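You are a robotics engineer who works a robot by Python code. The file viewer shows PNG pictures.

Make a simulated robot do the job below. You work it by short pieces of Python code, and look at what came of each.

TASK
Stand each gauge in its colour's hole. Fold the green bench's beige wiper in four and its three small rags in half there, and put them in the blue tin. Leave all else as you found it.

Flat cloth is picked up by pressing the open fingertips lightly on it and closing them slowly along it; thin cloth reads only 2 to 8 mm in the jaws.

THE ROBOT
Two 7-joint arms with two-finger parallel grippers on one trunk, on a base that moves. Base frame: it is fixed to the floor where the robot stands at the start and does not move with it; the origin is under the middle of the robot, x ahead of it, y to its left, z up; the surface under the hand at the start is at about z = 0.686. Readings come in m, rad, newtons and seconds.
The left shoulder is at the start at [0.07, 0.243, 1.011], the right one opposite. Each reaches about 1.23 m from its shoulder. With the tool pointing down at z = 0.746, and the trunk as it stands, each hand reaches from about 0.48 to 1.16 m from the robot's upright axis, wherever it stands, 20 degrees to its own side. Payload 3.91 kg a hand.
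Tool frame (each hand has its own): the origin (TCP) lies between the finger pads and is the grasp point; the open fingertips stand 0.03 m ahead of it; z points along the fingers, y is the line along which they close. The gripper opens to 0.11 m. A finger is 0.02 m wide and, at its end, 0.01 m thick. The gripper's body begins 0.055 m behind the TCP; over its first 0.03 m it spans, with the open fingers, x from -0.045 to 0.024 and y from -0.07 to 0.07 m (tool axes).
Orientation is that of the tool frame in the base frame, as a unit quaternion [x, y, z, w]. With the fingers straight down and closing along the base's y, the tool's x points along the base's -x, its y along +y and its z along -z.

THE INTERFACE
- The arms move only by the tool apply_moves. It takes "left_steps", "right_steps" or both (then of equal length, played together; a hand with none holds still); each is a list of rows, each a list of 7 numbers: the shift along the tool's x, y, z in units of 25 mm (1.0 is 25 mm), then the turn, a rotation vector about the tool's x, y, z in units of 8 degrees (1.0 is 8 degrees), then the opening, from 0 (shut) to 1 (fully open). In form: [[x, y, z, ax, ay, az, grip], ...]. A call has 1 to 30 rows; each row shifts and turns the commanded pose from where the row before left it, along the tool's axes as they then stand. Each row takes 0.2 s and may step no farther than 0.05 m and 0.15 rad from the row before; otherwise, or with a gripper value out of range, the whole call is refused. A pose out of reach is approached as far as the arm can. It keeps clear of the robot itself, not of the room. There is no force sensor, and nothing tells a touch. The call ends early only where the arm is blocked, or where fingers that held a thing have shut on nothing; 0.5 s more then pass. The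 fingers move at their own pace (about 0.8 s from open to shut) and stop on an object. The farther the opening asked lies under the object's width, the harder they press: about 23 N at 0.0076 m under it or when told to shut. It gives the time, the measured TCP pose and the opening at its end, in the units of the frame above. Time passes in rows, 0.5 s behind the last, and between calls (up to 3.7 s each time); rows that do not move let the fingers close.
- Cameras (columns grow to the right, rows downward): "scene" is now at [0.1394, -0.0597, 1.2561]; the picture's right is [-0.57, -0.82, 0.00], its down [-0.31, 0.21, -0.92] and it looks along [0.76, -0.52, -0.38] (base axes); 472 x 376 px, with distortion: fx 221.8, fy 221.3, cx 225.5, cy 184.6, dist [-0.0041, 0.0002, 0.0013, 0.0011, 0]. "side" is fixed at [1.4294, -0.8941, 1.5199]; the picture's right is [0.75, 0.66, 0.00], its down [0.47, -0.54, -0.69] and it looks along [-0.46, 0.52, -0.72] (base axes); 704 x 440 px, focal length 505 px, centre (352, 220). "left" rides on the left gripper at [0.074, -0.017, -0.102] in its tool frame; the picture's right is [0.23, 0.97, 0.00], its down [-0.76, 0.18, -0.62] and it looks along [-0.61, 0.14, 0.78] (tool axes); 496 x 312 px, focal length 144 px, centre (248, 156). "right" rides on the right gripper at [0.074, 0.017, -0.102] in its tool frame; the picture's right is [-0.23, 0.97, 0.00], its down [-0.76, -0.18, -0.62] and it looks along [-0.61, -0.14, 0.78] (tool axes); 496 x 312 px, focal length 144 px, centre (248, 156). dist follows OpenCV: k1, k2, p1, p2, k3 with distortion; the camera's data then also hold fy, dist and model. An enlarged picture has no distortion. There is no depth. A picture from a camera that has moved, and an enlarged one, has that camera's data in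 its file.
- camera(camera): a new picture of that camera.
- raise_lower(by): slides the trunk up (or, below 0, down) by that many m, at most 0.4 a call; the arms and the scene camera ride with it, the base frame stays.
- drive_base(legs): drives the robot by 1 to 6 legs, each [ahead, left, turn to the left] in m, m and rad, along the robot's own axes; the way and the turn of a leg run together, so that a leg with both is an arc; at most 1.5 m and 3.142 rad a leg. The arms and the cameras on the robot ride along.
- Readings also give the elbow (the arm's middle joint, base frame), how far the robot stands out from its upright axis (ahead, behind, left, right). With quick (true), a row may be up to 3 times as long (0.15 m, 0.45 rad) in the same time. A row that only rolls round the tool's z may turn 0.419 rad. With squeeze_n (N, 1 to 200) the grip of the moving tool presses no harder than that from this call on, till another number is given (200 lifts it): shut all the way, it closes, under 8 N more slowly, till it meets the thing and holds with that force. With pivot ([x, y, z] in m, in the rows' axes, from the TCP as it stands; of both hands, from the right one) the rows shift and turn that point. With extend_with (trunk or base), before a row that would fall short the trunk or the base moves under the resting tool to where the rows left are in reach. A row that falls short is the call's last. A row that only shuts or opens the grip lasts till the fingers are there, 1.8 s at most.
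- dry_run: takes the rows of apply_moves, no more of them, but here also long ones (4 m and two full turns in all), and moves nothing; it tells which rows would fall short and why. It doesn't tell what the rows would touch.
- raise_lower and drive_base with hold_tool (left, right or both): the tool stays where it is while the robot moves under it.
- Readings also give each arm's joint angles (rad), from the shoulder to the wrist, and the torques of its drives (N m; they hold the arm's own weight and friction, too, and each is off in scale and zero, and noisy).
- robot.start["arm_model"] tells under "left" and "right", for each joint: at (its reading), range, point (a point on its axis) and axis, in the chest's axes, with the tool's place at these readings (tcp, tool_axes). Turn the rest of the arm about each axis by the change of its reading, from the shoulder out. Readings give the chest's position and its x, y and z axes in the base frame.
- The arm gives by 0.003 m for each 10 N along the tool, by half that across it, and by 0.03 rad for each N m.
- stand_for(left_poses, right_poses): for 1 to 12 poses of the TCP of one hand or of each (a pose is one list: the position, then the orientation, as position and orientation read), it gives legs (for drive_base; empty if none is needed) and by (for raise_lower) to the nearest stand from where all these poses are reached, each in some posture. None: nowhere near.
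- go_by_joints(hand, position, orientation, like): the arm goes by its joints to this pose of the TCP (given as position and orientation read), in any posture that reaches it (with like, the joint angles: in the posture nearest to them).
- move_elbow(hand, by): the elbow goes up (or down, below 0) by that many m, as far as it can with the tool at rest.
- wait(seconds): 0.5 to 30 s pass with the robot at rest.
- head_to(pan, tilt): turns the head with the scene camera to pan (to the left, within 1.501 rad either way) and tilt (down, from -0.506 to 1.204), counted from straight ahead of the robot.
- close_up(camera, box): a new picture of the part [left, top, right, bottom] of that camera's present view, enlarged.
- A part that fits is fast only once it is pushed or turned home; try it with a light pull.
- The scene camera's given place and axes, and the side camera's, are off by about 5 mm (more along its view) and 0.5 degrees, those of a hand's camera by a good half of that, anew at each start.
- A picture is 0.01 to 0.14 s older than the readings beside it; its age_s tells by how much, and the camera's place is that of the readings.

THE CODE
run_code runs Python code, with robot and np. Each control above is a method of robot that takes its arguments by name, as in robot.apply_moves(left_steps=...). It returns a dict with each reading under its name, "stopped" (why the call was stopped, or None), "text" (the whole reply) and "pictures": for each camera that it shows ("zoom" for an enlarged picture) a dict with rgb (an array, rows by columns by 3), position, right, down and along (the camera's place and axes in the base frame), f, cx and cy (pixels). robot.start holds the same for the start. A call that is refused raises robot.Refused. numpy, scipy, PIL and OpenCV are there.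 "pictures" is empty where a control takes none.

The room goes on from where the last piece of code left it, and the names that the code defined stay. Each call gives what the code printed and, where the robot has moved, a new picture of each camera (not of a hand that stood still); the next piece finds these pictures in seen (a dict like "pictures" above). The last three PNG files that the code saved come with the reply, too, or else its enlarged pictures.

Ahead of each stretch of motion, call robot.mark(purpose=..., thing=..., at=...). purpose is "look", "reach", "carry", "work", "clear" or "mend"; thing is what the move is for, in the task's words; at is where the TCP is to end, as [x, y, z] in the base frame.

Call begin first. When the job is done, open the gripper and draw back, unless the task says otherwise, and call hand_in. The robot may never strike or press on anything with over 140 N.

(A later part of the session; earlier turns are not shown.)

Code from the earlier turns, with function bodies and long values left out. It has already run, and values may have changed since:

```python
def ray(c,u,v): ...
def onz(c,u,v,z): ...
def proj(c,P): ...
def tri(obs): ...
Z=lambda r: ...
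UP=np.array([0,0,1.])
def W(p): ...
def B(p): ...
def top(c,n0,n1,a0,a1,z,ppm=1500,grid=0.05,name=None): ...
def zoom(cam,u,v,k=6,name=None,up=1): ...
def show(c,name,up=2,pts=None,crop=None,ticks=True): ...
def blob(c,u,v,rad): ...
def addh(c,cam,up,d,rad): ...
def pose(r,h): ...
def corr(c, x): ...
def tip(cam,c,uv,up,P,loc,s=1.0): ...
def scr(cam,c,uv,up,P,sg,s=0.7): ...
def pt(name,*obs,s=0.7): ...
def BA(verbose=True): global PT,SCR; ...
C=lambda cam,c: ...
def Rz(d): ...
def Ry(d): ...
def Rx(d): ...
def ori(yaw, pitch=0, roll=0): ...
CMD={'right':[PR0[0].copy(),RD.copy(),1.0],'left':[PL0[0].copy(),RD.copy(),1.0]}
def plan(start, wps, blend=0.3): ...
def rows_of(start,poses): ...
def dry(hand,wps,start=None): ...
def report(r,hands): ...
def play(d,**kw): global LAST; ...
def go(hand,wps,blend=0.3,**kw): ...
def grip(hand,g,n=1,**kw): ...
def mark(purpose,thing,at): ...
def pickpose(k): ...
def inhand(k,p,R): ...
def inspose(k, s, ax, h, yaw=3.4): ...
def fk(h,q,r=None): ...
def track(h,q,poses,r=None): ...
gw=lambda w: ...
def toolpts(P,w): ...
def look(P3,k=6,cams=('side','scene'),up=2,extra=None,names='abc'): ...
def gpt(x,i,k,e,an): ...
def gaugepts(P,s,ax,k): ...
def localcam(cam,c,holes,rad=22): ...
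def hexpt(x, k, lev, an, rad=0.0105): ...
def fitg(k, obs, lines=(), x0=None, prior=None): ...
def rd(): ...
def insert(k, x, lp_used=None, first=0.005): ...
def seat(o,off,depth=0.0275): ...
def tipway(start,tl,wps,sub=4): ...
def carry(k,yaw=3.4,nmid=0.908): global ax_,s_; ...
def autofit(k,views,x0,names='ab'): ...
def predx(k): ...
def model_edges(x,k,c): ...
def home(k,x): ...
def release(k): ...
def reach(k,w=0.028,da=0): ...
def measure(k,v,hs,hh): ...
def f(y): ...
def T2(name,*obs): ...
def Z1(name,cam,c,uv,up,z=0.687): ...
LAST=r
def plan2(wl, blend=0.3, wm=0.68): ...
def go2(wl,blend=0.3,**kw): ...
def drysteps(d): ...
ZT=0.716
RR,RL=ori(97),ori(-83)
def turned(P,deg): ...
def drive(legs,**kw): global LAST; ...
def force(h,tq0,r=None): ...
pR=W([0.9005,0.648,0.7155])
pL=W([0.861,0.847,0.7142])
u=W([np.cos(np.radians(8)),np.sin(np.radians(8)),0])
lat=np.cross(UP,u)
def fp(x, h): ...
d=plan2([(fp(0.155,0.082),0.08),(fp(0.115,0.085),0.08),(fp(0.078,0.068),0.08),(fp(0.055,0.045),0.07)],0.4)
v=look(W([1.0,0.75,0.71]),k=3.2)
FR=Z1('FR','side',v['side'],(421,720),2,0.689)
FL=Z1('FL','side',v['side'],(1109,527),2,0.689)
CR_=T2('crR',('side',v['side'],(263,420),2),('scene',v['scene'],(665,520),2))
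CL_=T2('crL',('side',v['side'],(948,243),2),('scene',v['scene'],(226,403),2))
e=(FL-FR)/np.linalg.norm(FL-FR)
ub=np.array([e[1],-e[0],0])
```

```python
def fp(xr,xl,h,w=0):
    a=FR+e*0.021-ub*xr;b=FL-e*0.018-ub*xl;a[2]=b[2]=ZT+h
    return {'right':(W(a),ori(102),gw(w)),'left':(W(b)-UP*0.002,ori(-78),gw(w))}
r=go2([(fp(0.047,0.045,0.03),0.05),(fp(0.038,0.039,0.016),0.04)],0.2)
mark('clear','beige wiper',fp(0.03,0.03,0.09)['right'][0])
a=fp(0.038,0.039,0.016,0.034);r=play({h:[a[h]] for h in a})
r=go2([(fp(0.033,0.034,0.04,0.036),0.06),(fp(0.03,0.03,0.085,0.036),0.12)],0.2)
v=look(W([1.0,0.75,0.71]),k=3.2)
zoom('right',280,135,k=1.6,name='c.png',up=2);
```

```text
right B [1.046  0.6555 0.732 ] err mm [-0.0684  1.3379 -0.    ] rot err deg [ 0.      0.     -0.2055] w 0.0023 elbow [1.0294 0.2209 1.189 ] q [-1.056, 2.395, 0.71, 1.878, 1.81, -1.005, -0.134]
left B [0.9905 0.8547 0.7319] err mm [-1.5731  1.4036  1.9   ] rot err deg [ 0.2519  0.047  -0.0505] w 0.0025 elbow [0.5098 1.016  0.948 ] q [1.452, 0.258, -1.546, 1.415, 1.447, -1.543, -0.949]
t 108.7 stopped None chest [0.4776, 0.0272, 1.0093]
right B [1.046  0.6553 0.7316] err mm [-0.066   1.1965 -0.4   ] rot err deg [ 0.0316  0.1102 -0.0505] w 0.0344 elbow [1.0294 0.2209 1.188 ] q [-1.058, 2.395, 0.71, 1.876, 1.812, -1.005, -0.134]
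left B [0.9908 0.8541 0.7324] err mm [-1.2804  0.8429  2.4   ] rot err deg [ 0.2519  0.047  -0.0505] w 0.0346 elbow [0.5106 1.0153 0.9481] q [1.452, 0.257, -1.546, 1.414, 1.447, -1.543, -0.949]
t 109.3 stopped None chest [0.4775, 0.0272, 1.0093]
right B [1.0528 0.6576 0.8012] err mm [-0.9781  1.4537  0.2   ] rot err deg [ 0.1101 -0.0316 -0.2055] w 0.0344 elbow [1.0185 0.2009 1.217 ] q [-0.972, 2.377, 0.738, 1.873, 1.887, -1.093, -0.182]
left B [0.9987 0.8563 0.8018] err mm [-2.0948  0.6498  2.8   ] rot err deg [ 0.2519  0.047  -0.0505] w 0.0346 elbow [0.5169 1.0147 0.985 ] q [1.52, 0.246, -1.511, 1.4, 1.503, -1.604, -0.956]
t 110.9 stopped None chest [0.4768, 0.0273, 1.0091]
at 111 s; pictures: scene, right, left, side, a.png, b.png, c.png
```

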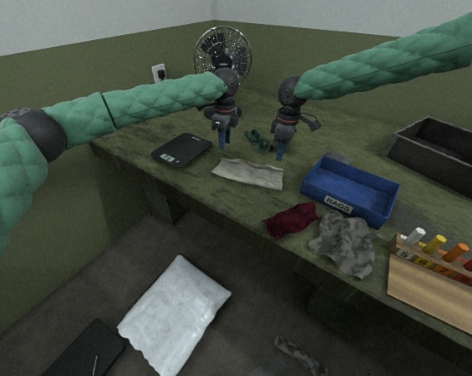

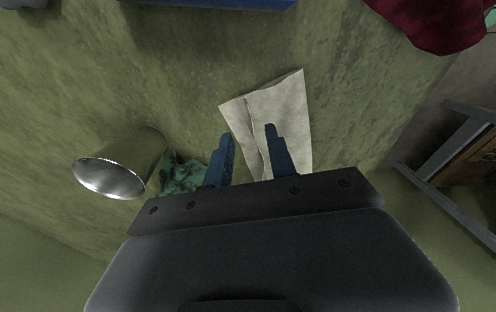

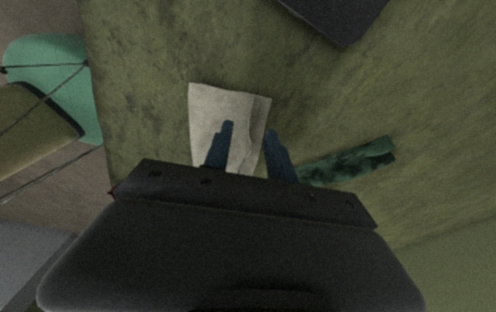

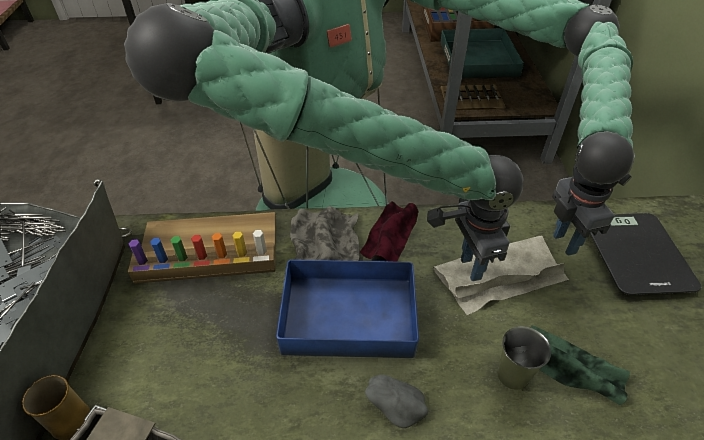

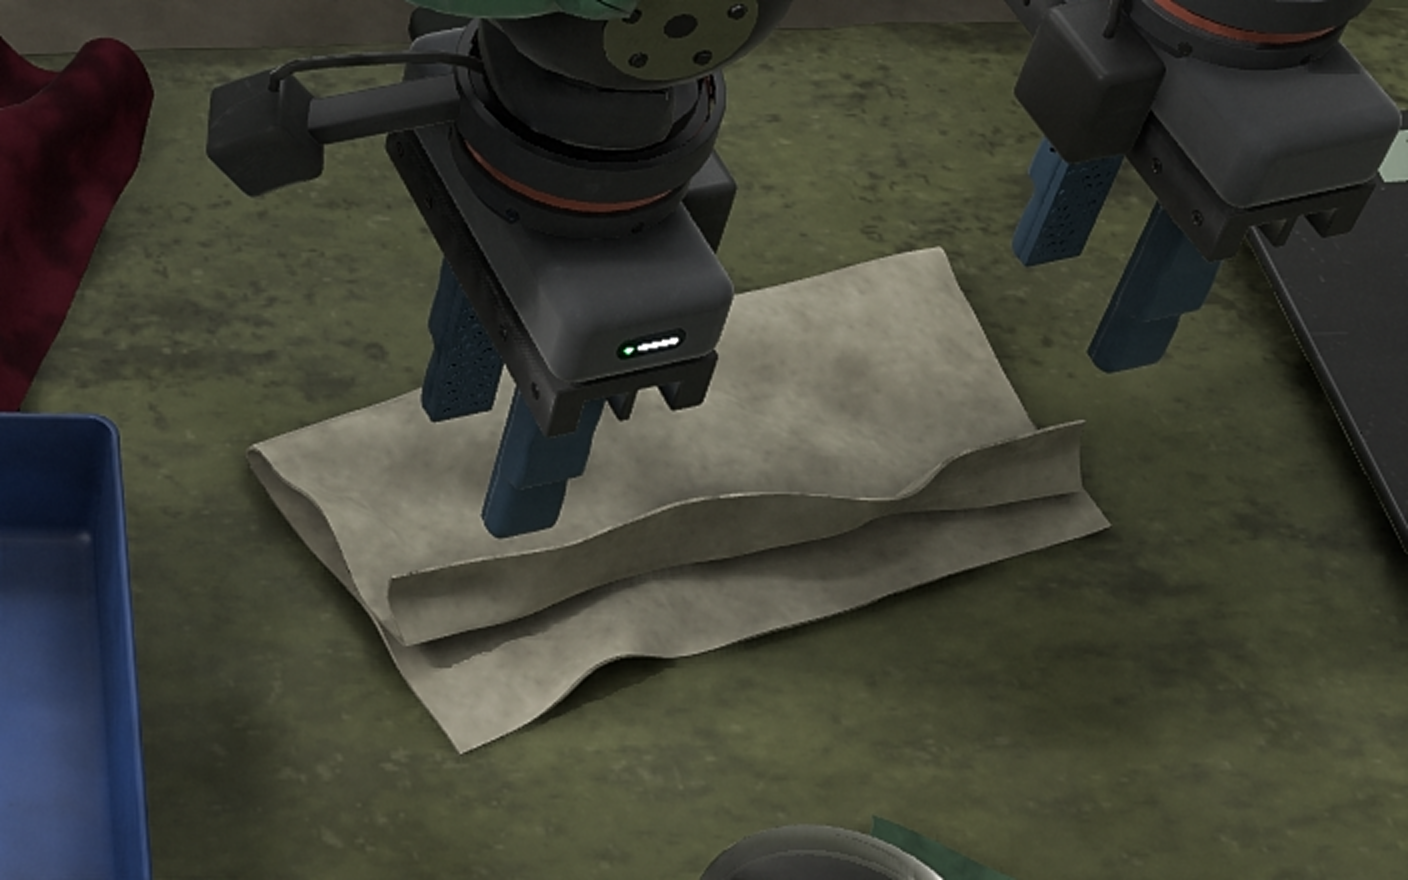

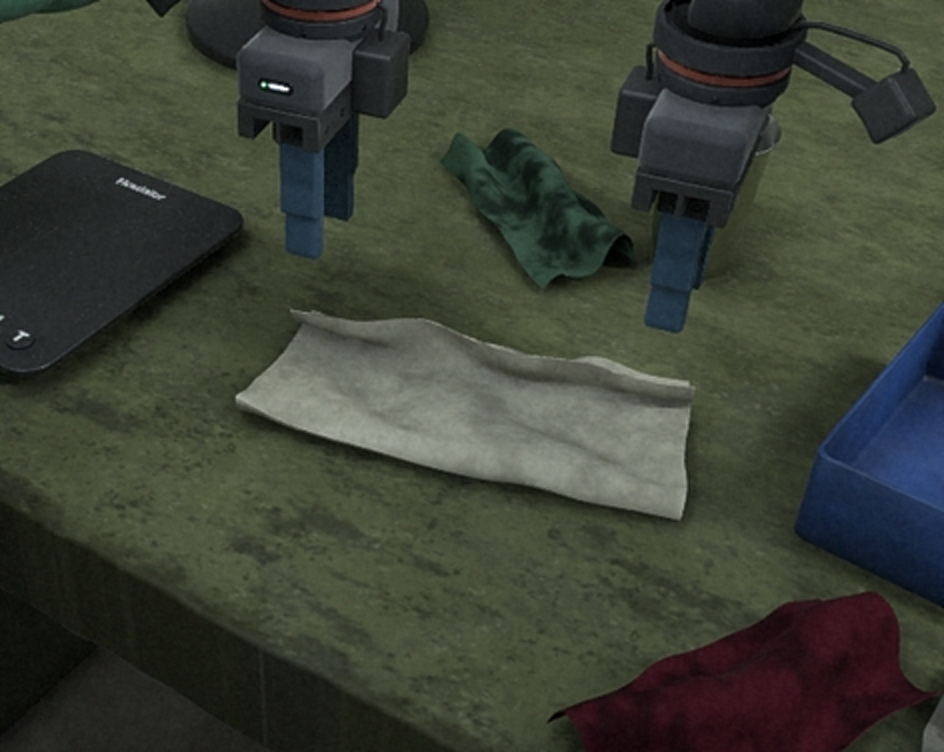

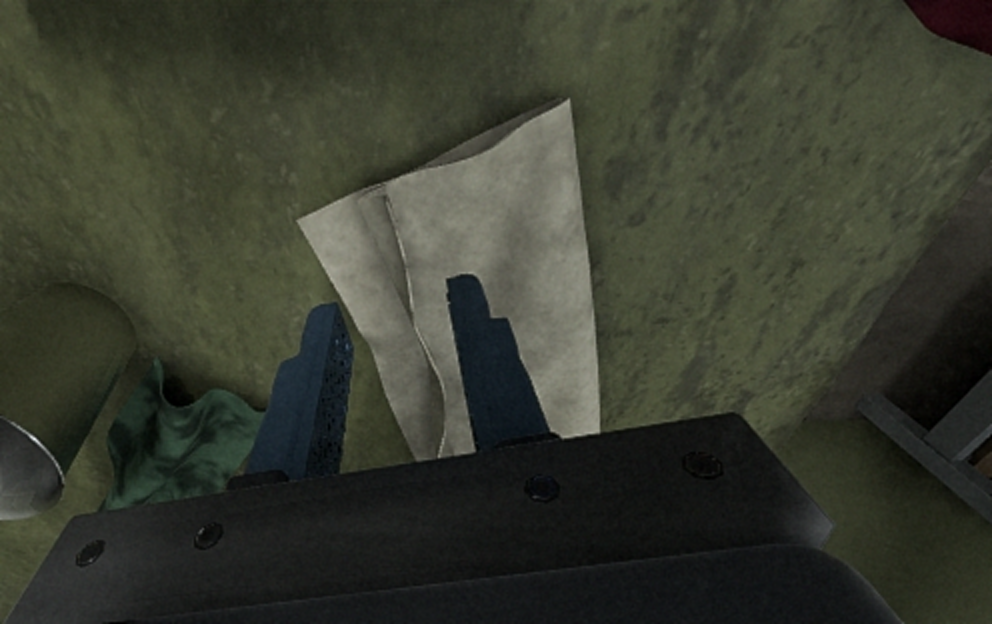

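```python
FR=Z1('FR','side',v['side'],(461,752),2,0.689);FL=Z1('FL','side',v['side'],(1110,525),2,0.689)
CR_=T2('crR',('side',v['side'],(250,453),2),('scene',v['scene'],(682,518),2))
CL_=T2('crL',('side',v['side'],(942,248),2),('scene',v['scene'],(236,399),2))
LTR=T2('lipTopR',('side',v['side'],(392,578),2),('scene',v['scene'],(692,390),2))
LTL=T2('lipTopL',('side',v['side'],(1084,421),2),('scene',v['scene'],(290,311),2))
LBR=Z1('lipBaseR','side',v['side'],(407,645),2,0.696);LBL=Z1('lipBaseL','side',v['side'],(1080,490),2,0.693)
LM=T2('lipTopMid',('side',v['side'],(905,497),2),('scene',v['scene'],(420,319),2))
e=(FL-FR)/np.linalg.norm(FL-FR);ub=np.array([e[1],-e[0],0]);print(np.linalg.norm(FL-FR),np.degrees(np.arctan2(ub[1],ub[0])))
for nm,P in dict(crR=CR_,crL=CL_,ltr=LTR,ltl=LTL,lbr=LBR,lbl=LBL).items(): print(nm,'back',((FR-P)@ub).round(4),'lat',((P-FR)@e).round(4),'h',(P[2]-.686).round(4))
zoom('side',500,285,k=5.5,name='a.png',up=2);zoom('left',245,125,k=3,name='b.png',up=2);
```

```text
FR [1.1002 0.6535 0.689 ]
FL [1.0244 0.8813 0.689 ]
crR [0.983  0.6068 0.6905] 0.6
crL [0.914  0.8566 0.7016] 0.7
lipTopR [1.0545 0.6373 0.7169] 0.5
lipTopL [0.9957 0.877  0.7071] 0.1
lipBaseR [1.0651 0.6427 0.696 ]
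lipBaseL [1.0129 0.8742 0.693 ]
lipTopMid [1.0288 0.8047 0.7129] 1.6
0.24011218467645895 18.414807950802025
crR back 0.1259 lat -0.0073 h 0.0045
crL back 0.1126 lat 0.2515 h 0.0156
ltr back 0.0485 lat -0.0009 h 0.0309
ltl back 0.0286 lat 0.2451 h 0.0211
lbr back 0.0367 lat 0.0008 h 0.01
lbl back 0.0132 lat 0.237 h 0.007
at 111 s; pictures: a.png, b.png
```

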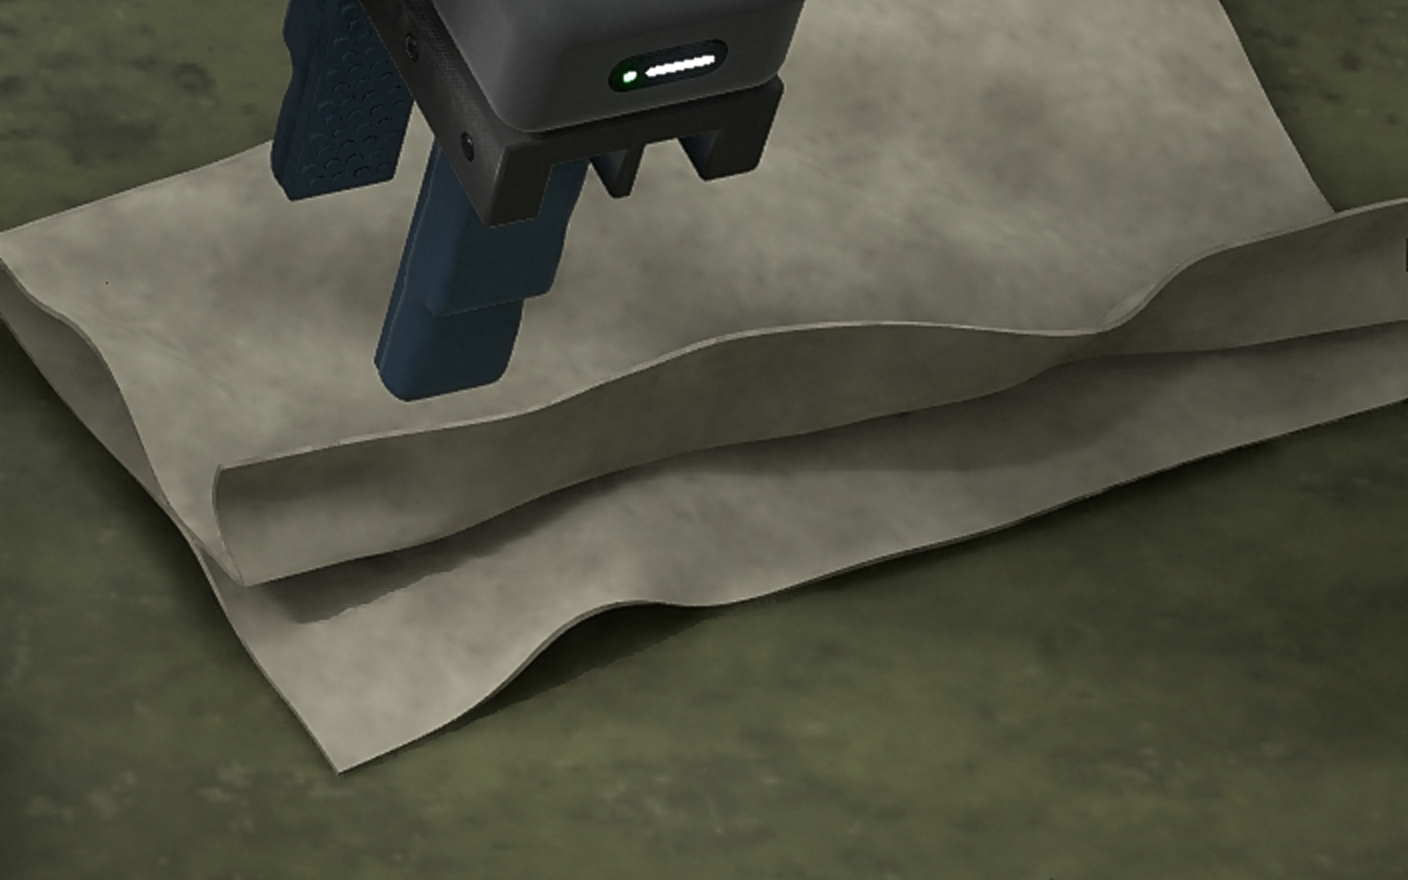

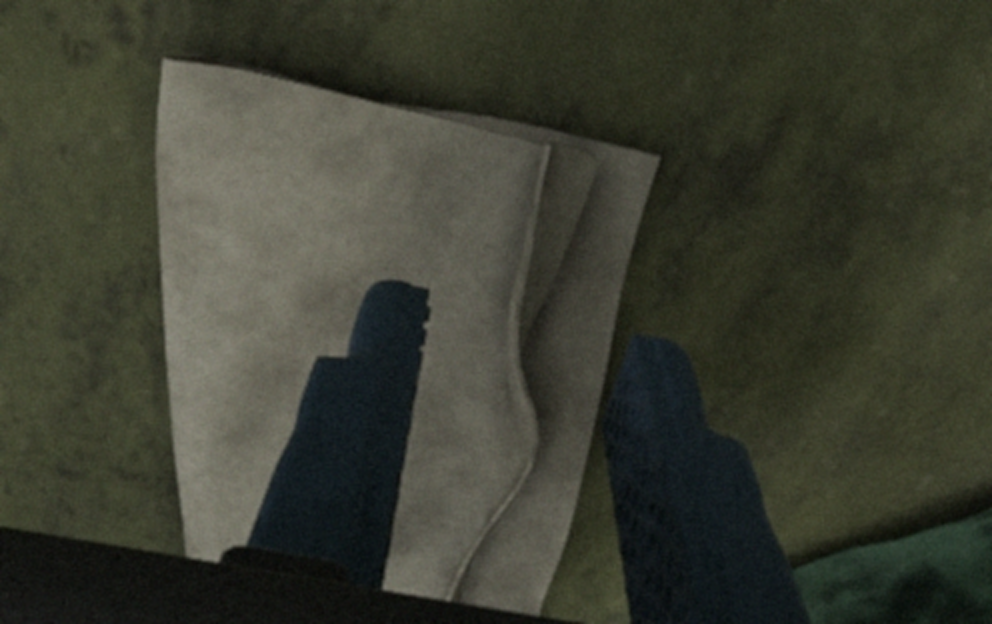

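```python
def sp(br,lr,hr,bl,ll,hl,w=0.012):
    a=FR+e*lr-ub*br;b=FR+e*ll-ub*bl;a[2]=ZT+hr;b[2]=ZT+hl
    return {'right':(W(a),ori(104),gw(w)),'left':(W(b)-UP*0.002,ori(-76),gw(w))}
wl=[(sp(0.074,0.08,0.045,0.060,0.213,0.04),0.1),(sp(0.072,0.085,0.021,0.056,0.215,0.016),0.06),(sp(0.048,0.085,0.018,0.032,0.215,0.013),0.05),(sp(0.030,0.085,0.009,0.016,0.215,0.006),0.04),(sp(0.023,0.085,0.0045,0.010,0.215,0.002),0.03),(sp(0.029,0.018,0.0045,0.010,0.215,0.002),0.06)]
d=plan2(wl,0.2);r=drysteps(d)
assert 'every row' in r['text']
mark('work','beige wiper',wl[-1][0]['right'][0])
r=play(d)
mark('clear','beige wiper',sp(0.04,0.01,0.08,0.02,0.225,0.08)['right'][0])
r=go2([(sp(0.029,0.018,0.025,0.010,0.215,0.025),0.08),(sp(0.04,0.01,0.08,0.02,0.225,0.08),0.15)],0.2)
v=look(W([1.0,0.75,0.71]),k=3.2)
zoom('right',280,135,k=1.6,name='c.png',up=2);
```

```text
every row is in reach
right B [1.067  0.6623 0.72  ] err mm [-0.0264  0.848  -0.5   ] rot err deg [ 0.17    0.1917 -0.1023] w 0.0113 elbow [1.0328 0.2302 1.179 ] q [-1.089, 2.405, 0.714, 1.819, 1.824, -0.998, -0.215]
left B [1.0208 0.8551 0.7196] err mm [-2.0453  0.762   3.6   ] rot err deg [ 0.1106 -0.0296 -0.002 ] w 0.0104 elbow [0.5335 0.9958 0.942 ] q [1.44, 0.201, -1.548, 1.314, 1.436, -1.527, -0.955]
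t 115.3 stopped None chest [0.4771, 0.0268, 1.0105]
right B [1.0595 0.6512 0.7962] err mm [0.3682 0.8202 0.2   ] rot err deg [ 0.0593  0.2214 -0.1023] w 0.0113 elbow [1.0199 0.1967 1.213 ] q [-0.979, 2.365, 0.731, 1.868, 1.88, -1.089, -0.23]
left B [1.0083 0.8622 0.7968] err mm [-1.898   1.4991  2.8   ] rot err deg [ 0.1106 -0.0296 -0.002 ] w 0.0104 elbow [0.522  1.0098 0.983 ] q [1.515, 0.234, -1.515, 1.365, 1.497, -1.595, -0.941]
t 116.6 stopped None chest [0.4766, 0.0272, 1.0105]
at 117 s; pictures: scene, right, left, side, a.png, b.png, c.png
```

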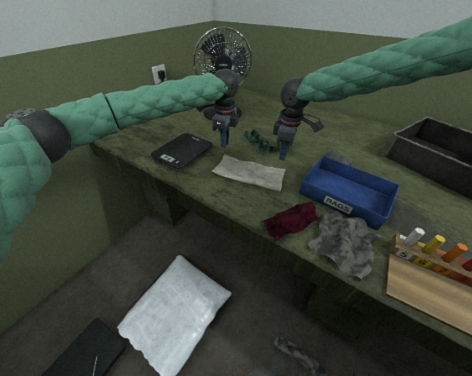

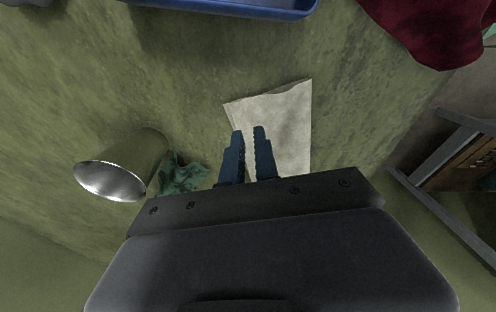

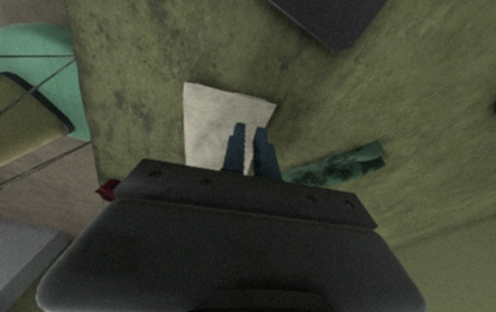

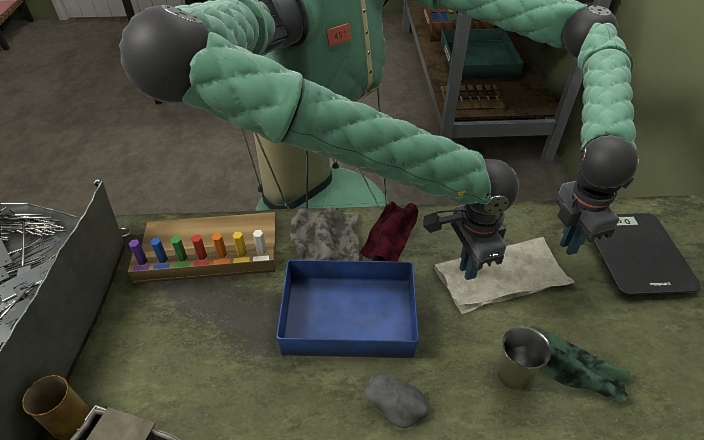

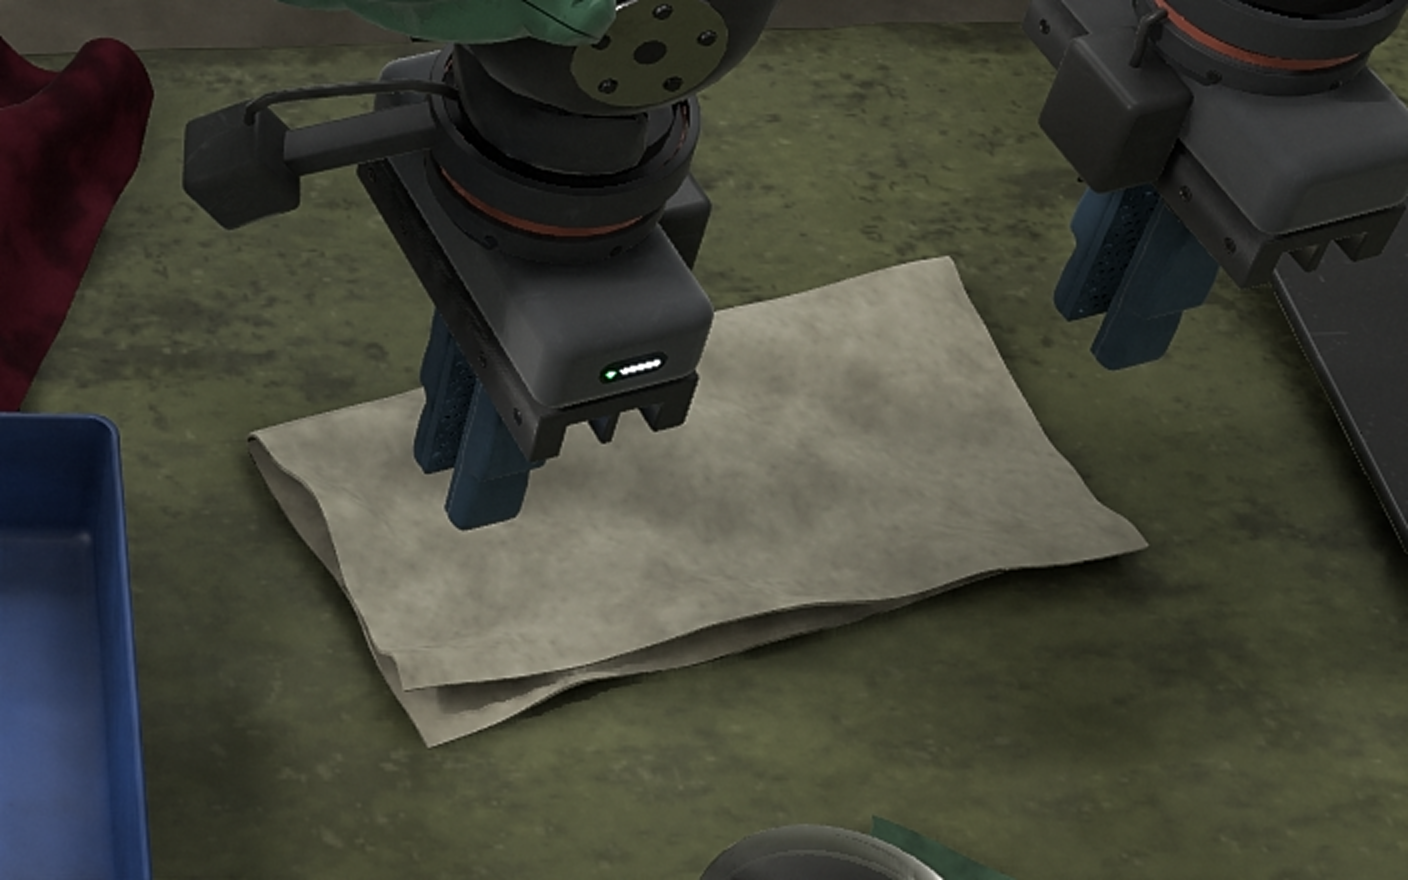

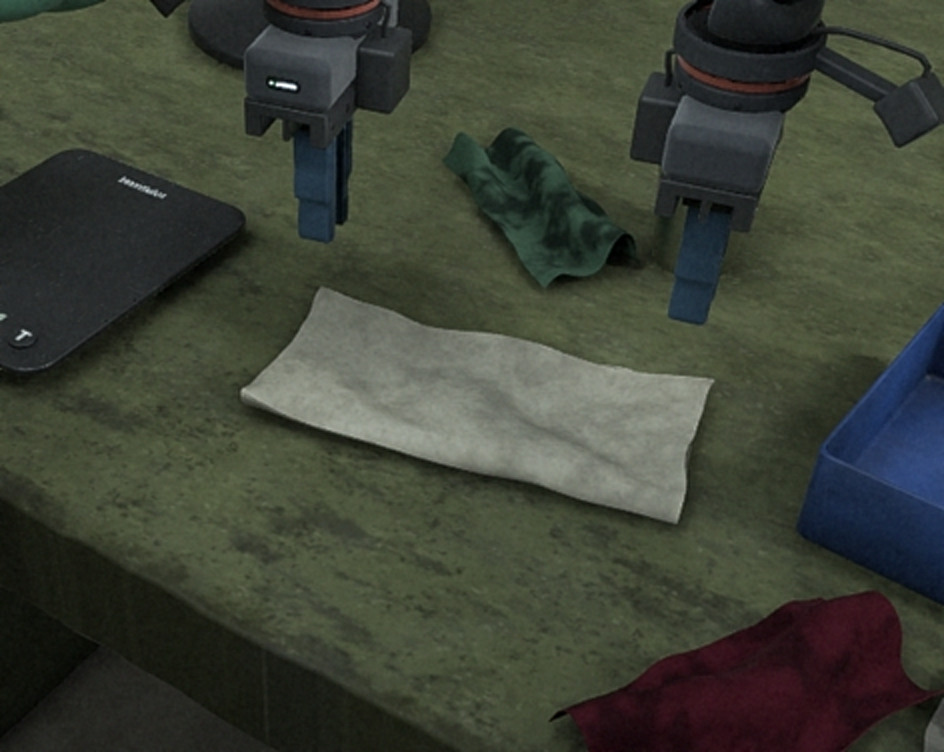

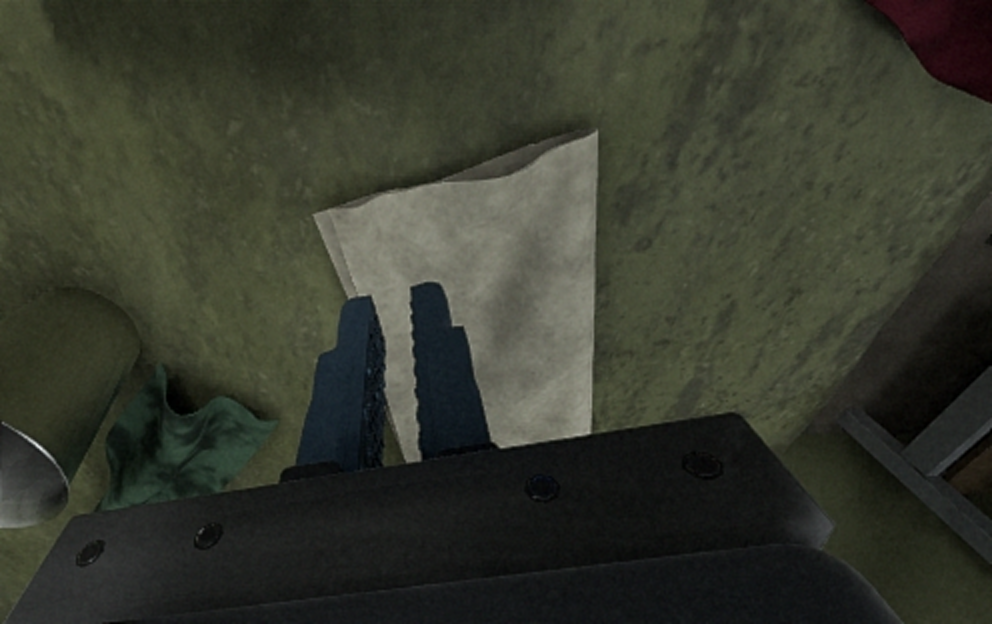

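```python
FRl=Z1('FR lower','side',v['side'],(429,747),2,0.689)
FRt=T2('FR top',('side',v['side'],(405,689),2),('scene',v['scene'],(714,380),2))
FLt=T2('FL top',('side',v['side'],(1148,546),2),('scene',v['scene'],(321,288),2))
CR_=T2('crR',('side',v['side'],(249,438),2),('scene',v['scene'],(678,521),2))
CL_=T2('crL',('side',v['side'],(950,257),2),('scene',v['scene'],(241,397),2))
Rm=(FRl+CR_)/2;Lm=(FLt+CL_)/2;ax2=(Rm-Lm);ax2[2]=0;L2=np.linalg.norm(ax2);ax2/=L2;print(Rm,Lm,L2,np.degrees(np.arctan2(ax2[1],ax2[0])),np.linalg.norm(FRl-CR_),np.linalg.norm(FLt-CL_))
c=zoom('left',235,110,k=3.5,name='b.png',up=2);c2=zoom('scene',222,165,k=6,name='a.png',up=3)
```

```text
FR lower [1.098  0.6441 0.689 ]
FR top [1.0862 0.637  0.7033] 0.2
FL top [1.0385 0.8861 0.6959] 0.5
crR [0.9773 0.6077 0.6913] 0.2
crL [0.9173 0.858  0.7002] 1.4
[1.0377 0.6259 0.6902] [0.9779 0.8721 0.698 ] 0.25330538075936937 -76.36067151778616 0.12604654466229764 0.12445009454332417
at 117 s; pictures: b.png, a.png
```

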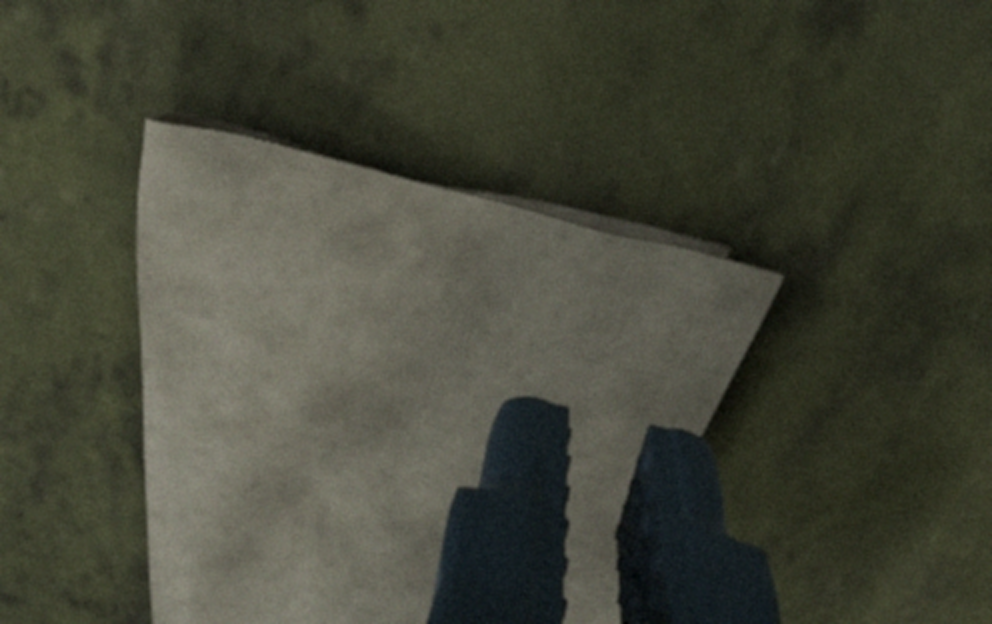

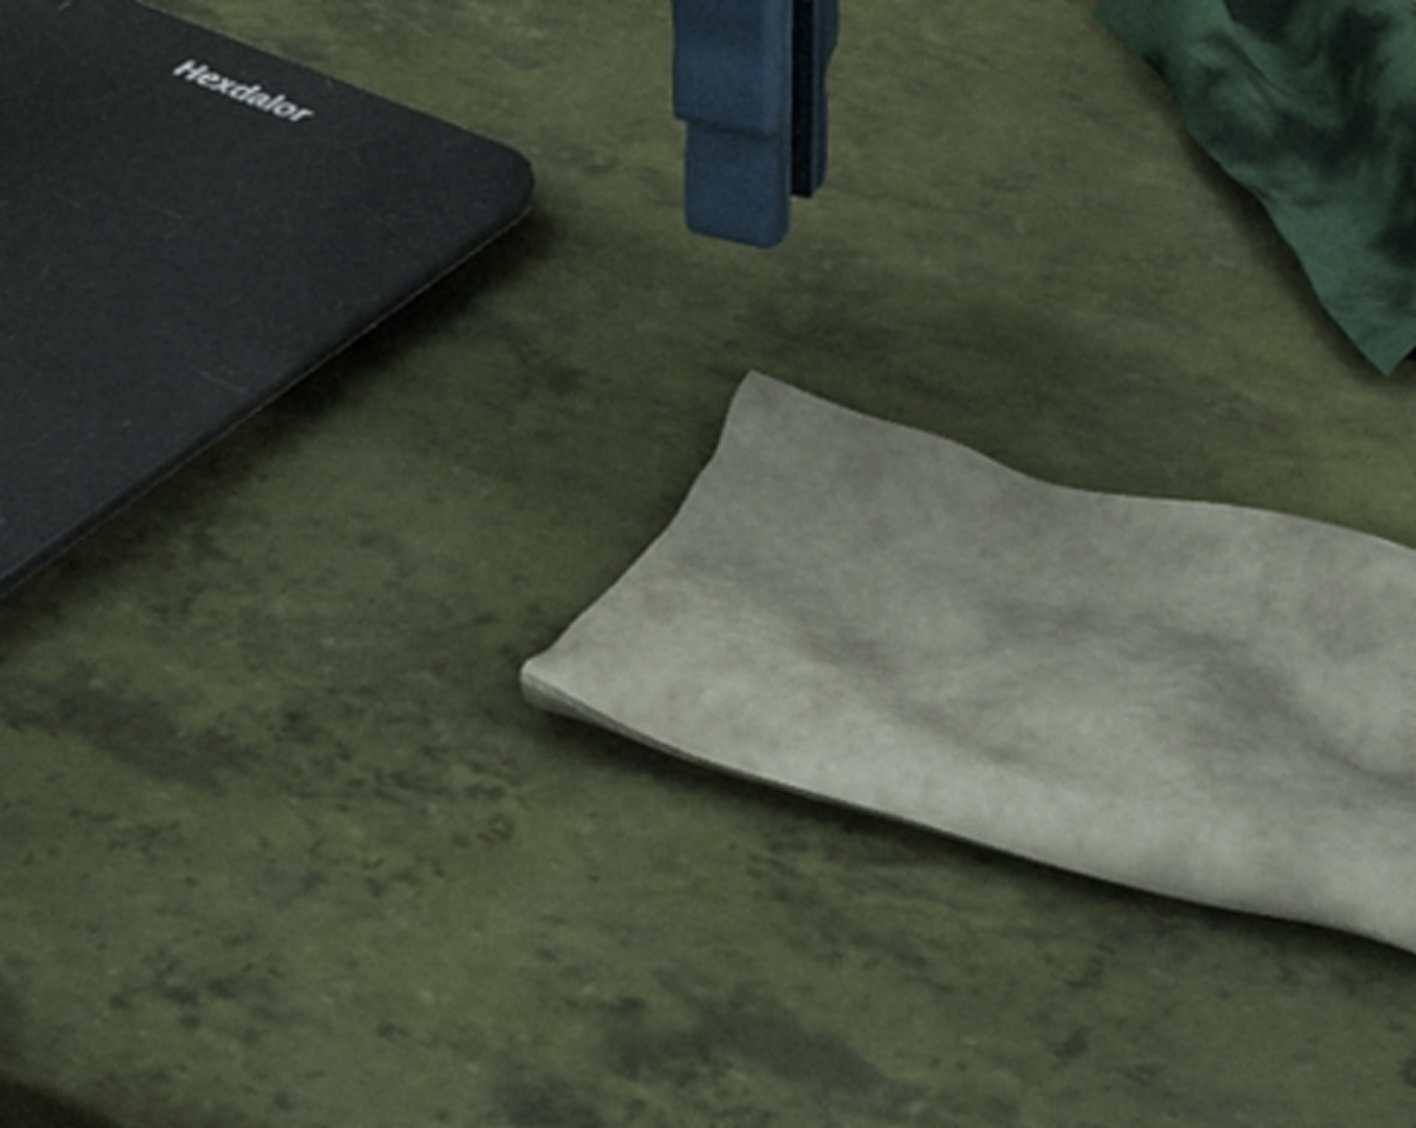

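```python
yw=np.degrees(np.arctan2(ax2[1],ax2[0]))+90
nr=np.array([-ax2[1],ax2[0],0])   # toward the open (far) edges
pc=Lm+ax2*(0.008+0.019)-nr*0.003;pc[2]=0.7152;pL=W(pc);RL=ori(yw)
RRp=ori(yw+90,28)
def pin(x,h):
    t=Lm+ax2*x-nr*0.012;t[2]=0.686+h+0.0047
    return (W(t)-0.03*RRp[:,2],RRp,gw(0.03))
g0=gw(0.038)
d=plan2([({'left':(pL+UP*0.04,RL,g0),'right':pin(0.16,0.055)},0.15),({'left':(pL+UP*0.008,RL,g0),'right':pin(0.15,0.04)},0.06),({'left':(pL,RL,g0),'right':pin(0.15,0.04)},0.02)],0.2)
r=drysteps(d);assert 'every row' in r['text']
mark('reach','beige wiper',pL)
r=play(d)
mark('work','beige wiper',pL)
def pinch(hands,w0,step=0.0045):
    ws=list(np.arange(w0-step,0.0031,-step))+[0.0]
    return play({h:[(CMD[h][0],CMD[h][1],gw(w)) for w in ws] for h in hands})
r=pinch(['left'],0.038)
v=look(W([1.0,0.75,0.71]),k=3.2)
zoom('left',245,125,k=2.5,name='c.png',up=2);
```

```text
every row is in reach
left B [0.9799 0.8465 0.7194] err mm [-1.4662  1.3416  4.2   ] rot err deg [-0.0849 -0.3129 -0.0497] w 0.0374 elbow [0.502 1.018 0.928] q [1.41, 0.272, -1.517, 1.452, 1.407, -1.552, 0.67]
right B [1.0045 0.7105 0.7574] err mm [-0.4666  0.7602  0.2116] rot err deg [ 0.2387  0.0002 -0.0835] w 0.0293 elbow [1.0271 0.1912 1.194 ] q [-1.019, 2.346, 0.681, 1.965, 1.883, -0.517, -0.208]
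t 120.2 stopped None chest [0.4768, 0.0272, 1.0101]
left B [0.9804 0.8461 0.7194] err mm [-0.9651  0.9967  4.2   ] rot err deg [ 0.114  -0.1989 -0.0497] w 0.0074 elbow [0.5028 1.0173 0.928 ] q [1.41, 0.269, -1.517, 1.449, 1.405, -1.553, 0.67]
t 127.1 stopped None chest [0.4766, 0.0273, 1.01]
at 127 s; pictures: scene, right, left, side, a.png, b.png, c.png
```

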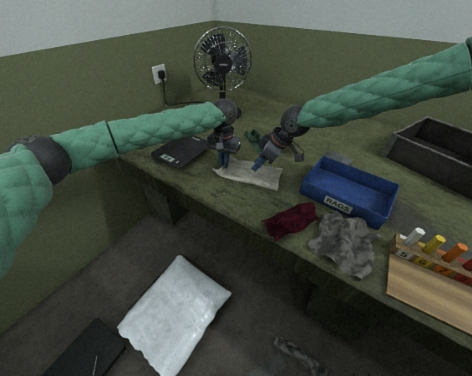

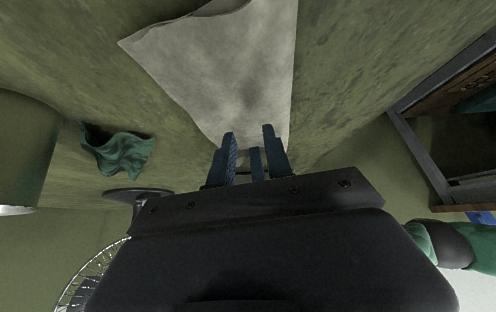

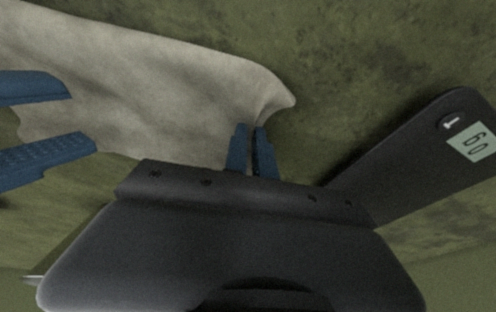

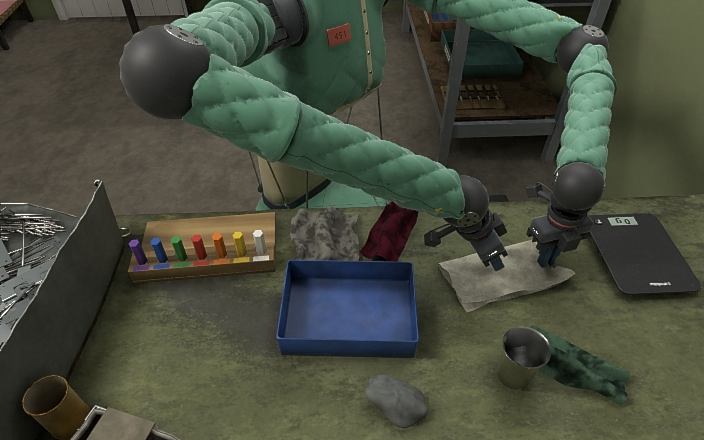

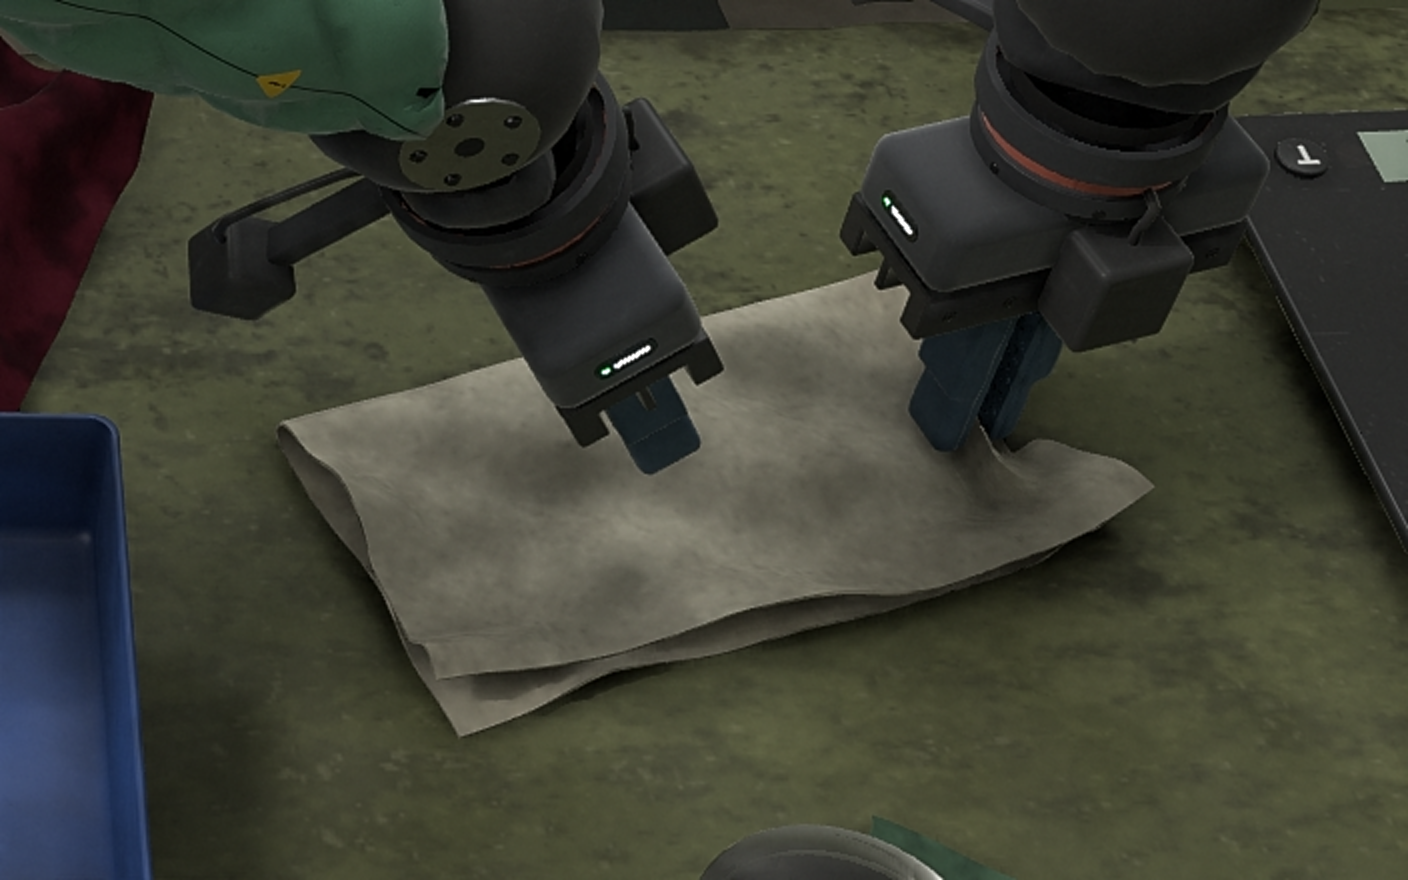

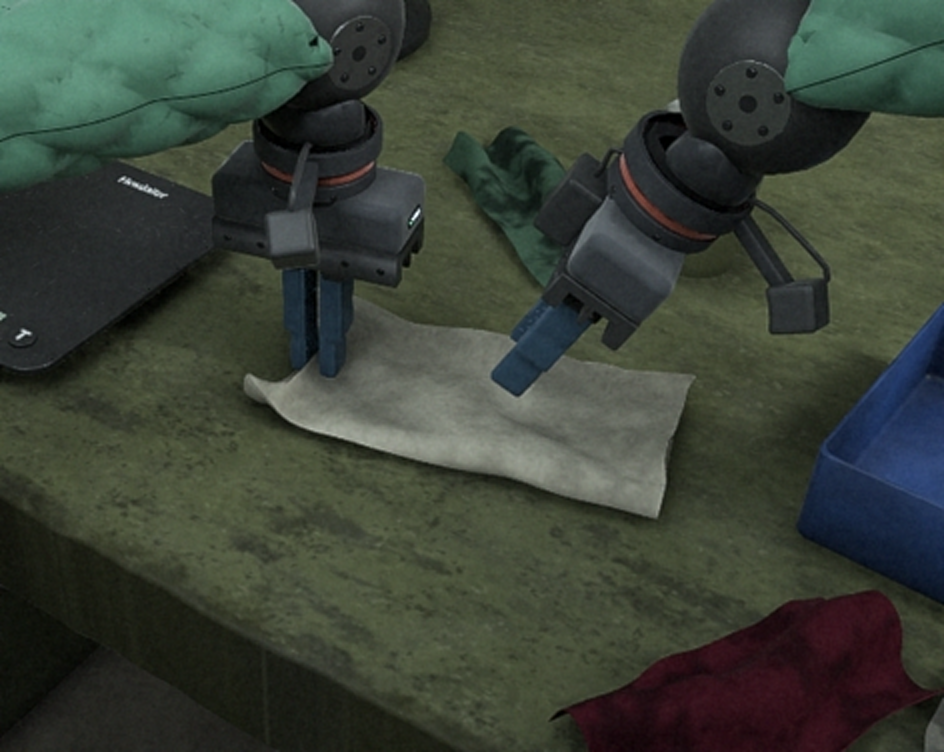

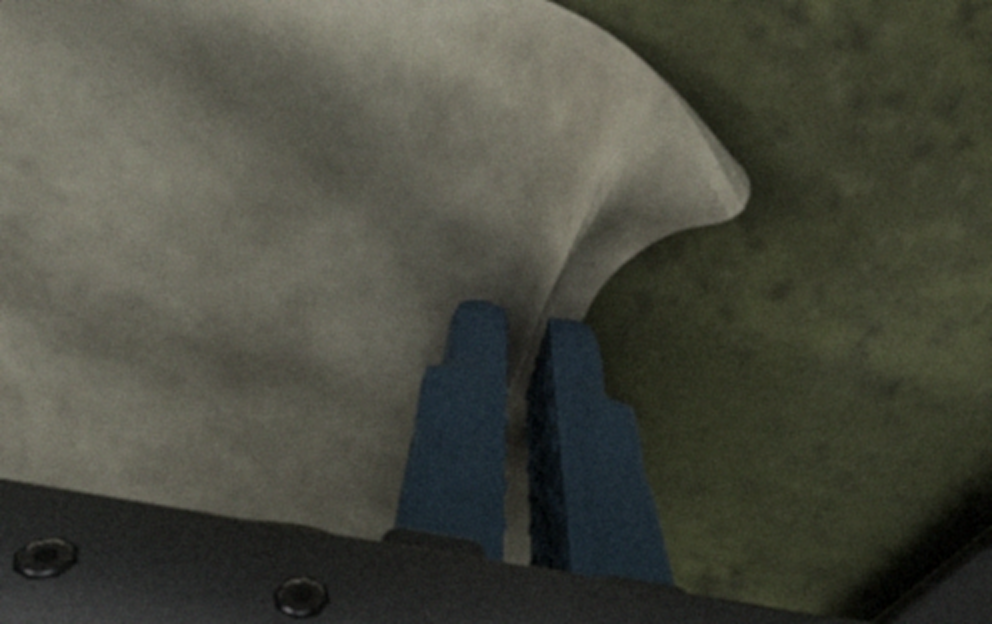

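```python
FRl=Z1('FR lower','side',v['side'],(460,737),2,0.689)
CR_=T2('crR',('side',v['side'],(277,430),2),('scene',v['scene'],(657,518),2))
Rm2=(FRl+CR_)/2;print(Rm2,(Rm2-Lm)@ax2,(Rm2-Lm)@nr)
def lp(D,h,w=0,off=-0.003):
    t=Rm2-ax2*D+nr*off;t[2]=ZT+h-0.002;return (W(t),RL,gw(w))
xr=(Rm2-Lm)@ax2
print((Rm2-B(CMD['left'][0]))@ax2)
Lc=tuple(CMD['left']);park=(W([0.93,0.49,0.83]),ori(75),gw(0.036))
pn=pin(xr-0.109,0.0015)
wl=[({'left':Lc,'right':pin(xr-0.109,0.012)},0.07),({'left':Lc,'right':pn},0.03),({'left':lp(0.205,0.035),'right':pn},0.06),({'left':lp(0.178,0.066),'right':pn},0.07),({'left':lp(0.165,0.076),'right':pn},0.06)]
d=plan2(wl,0.15);r=drysteps(d);assert 'every row' in r['text']
mark('work','beige wiper',lp(0.04,0.022)[0])
r=play(d)
v=look(W([1.0,0.75,0.73]),k=3.2)
zoom('right',245,115,k=2,name='c.png',up=2);
```

```text
FR lower [1.0949 0.6543 0.689 ]
crR [0.9735 0.6179 0.6903] 0.0
[1.0342 0.6361 0.6896] 0.24254908039698175 -0.0009638566805450404
0.21554908039698184
every row is in reach
left B [0.9909 0.7966 0.792 ] err mm [-1.4669  0.8841  2.    ] rot err deg [ 0.0994  0.057  -0.0497] w 0.0041 elbow [0.5292 1.0029 0.963 ] q [1.471, 0.216, -1.475, 1.478, 1.457, -1.632, 0.749]
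right B [1.0015 0.7271 0.7189] err mm [0.3654 1.3396 0.2116] rot err deg [ 0.2387  0.0002 -0.0835] w 0.0295 elbow [1.0329 0.2245 1.182 ] q [-1.079, 2.398, 0.668, 1.93, 1.847, -0.454, -0.175]
t 130.0 stopped None chest [0.4772, 0.0269, 1.0113]
at 130 s; pictures: scene, right, left, side, a.png, b.png, c.png
```

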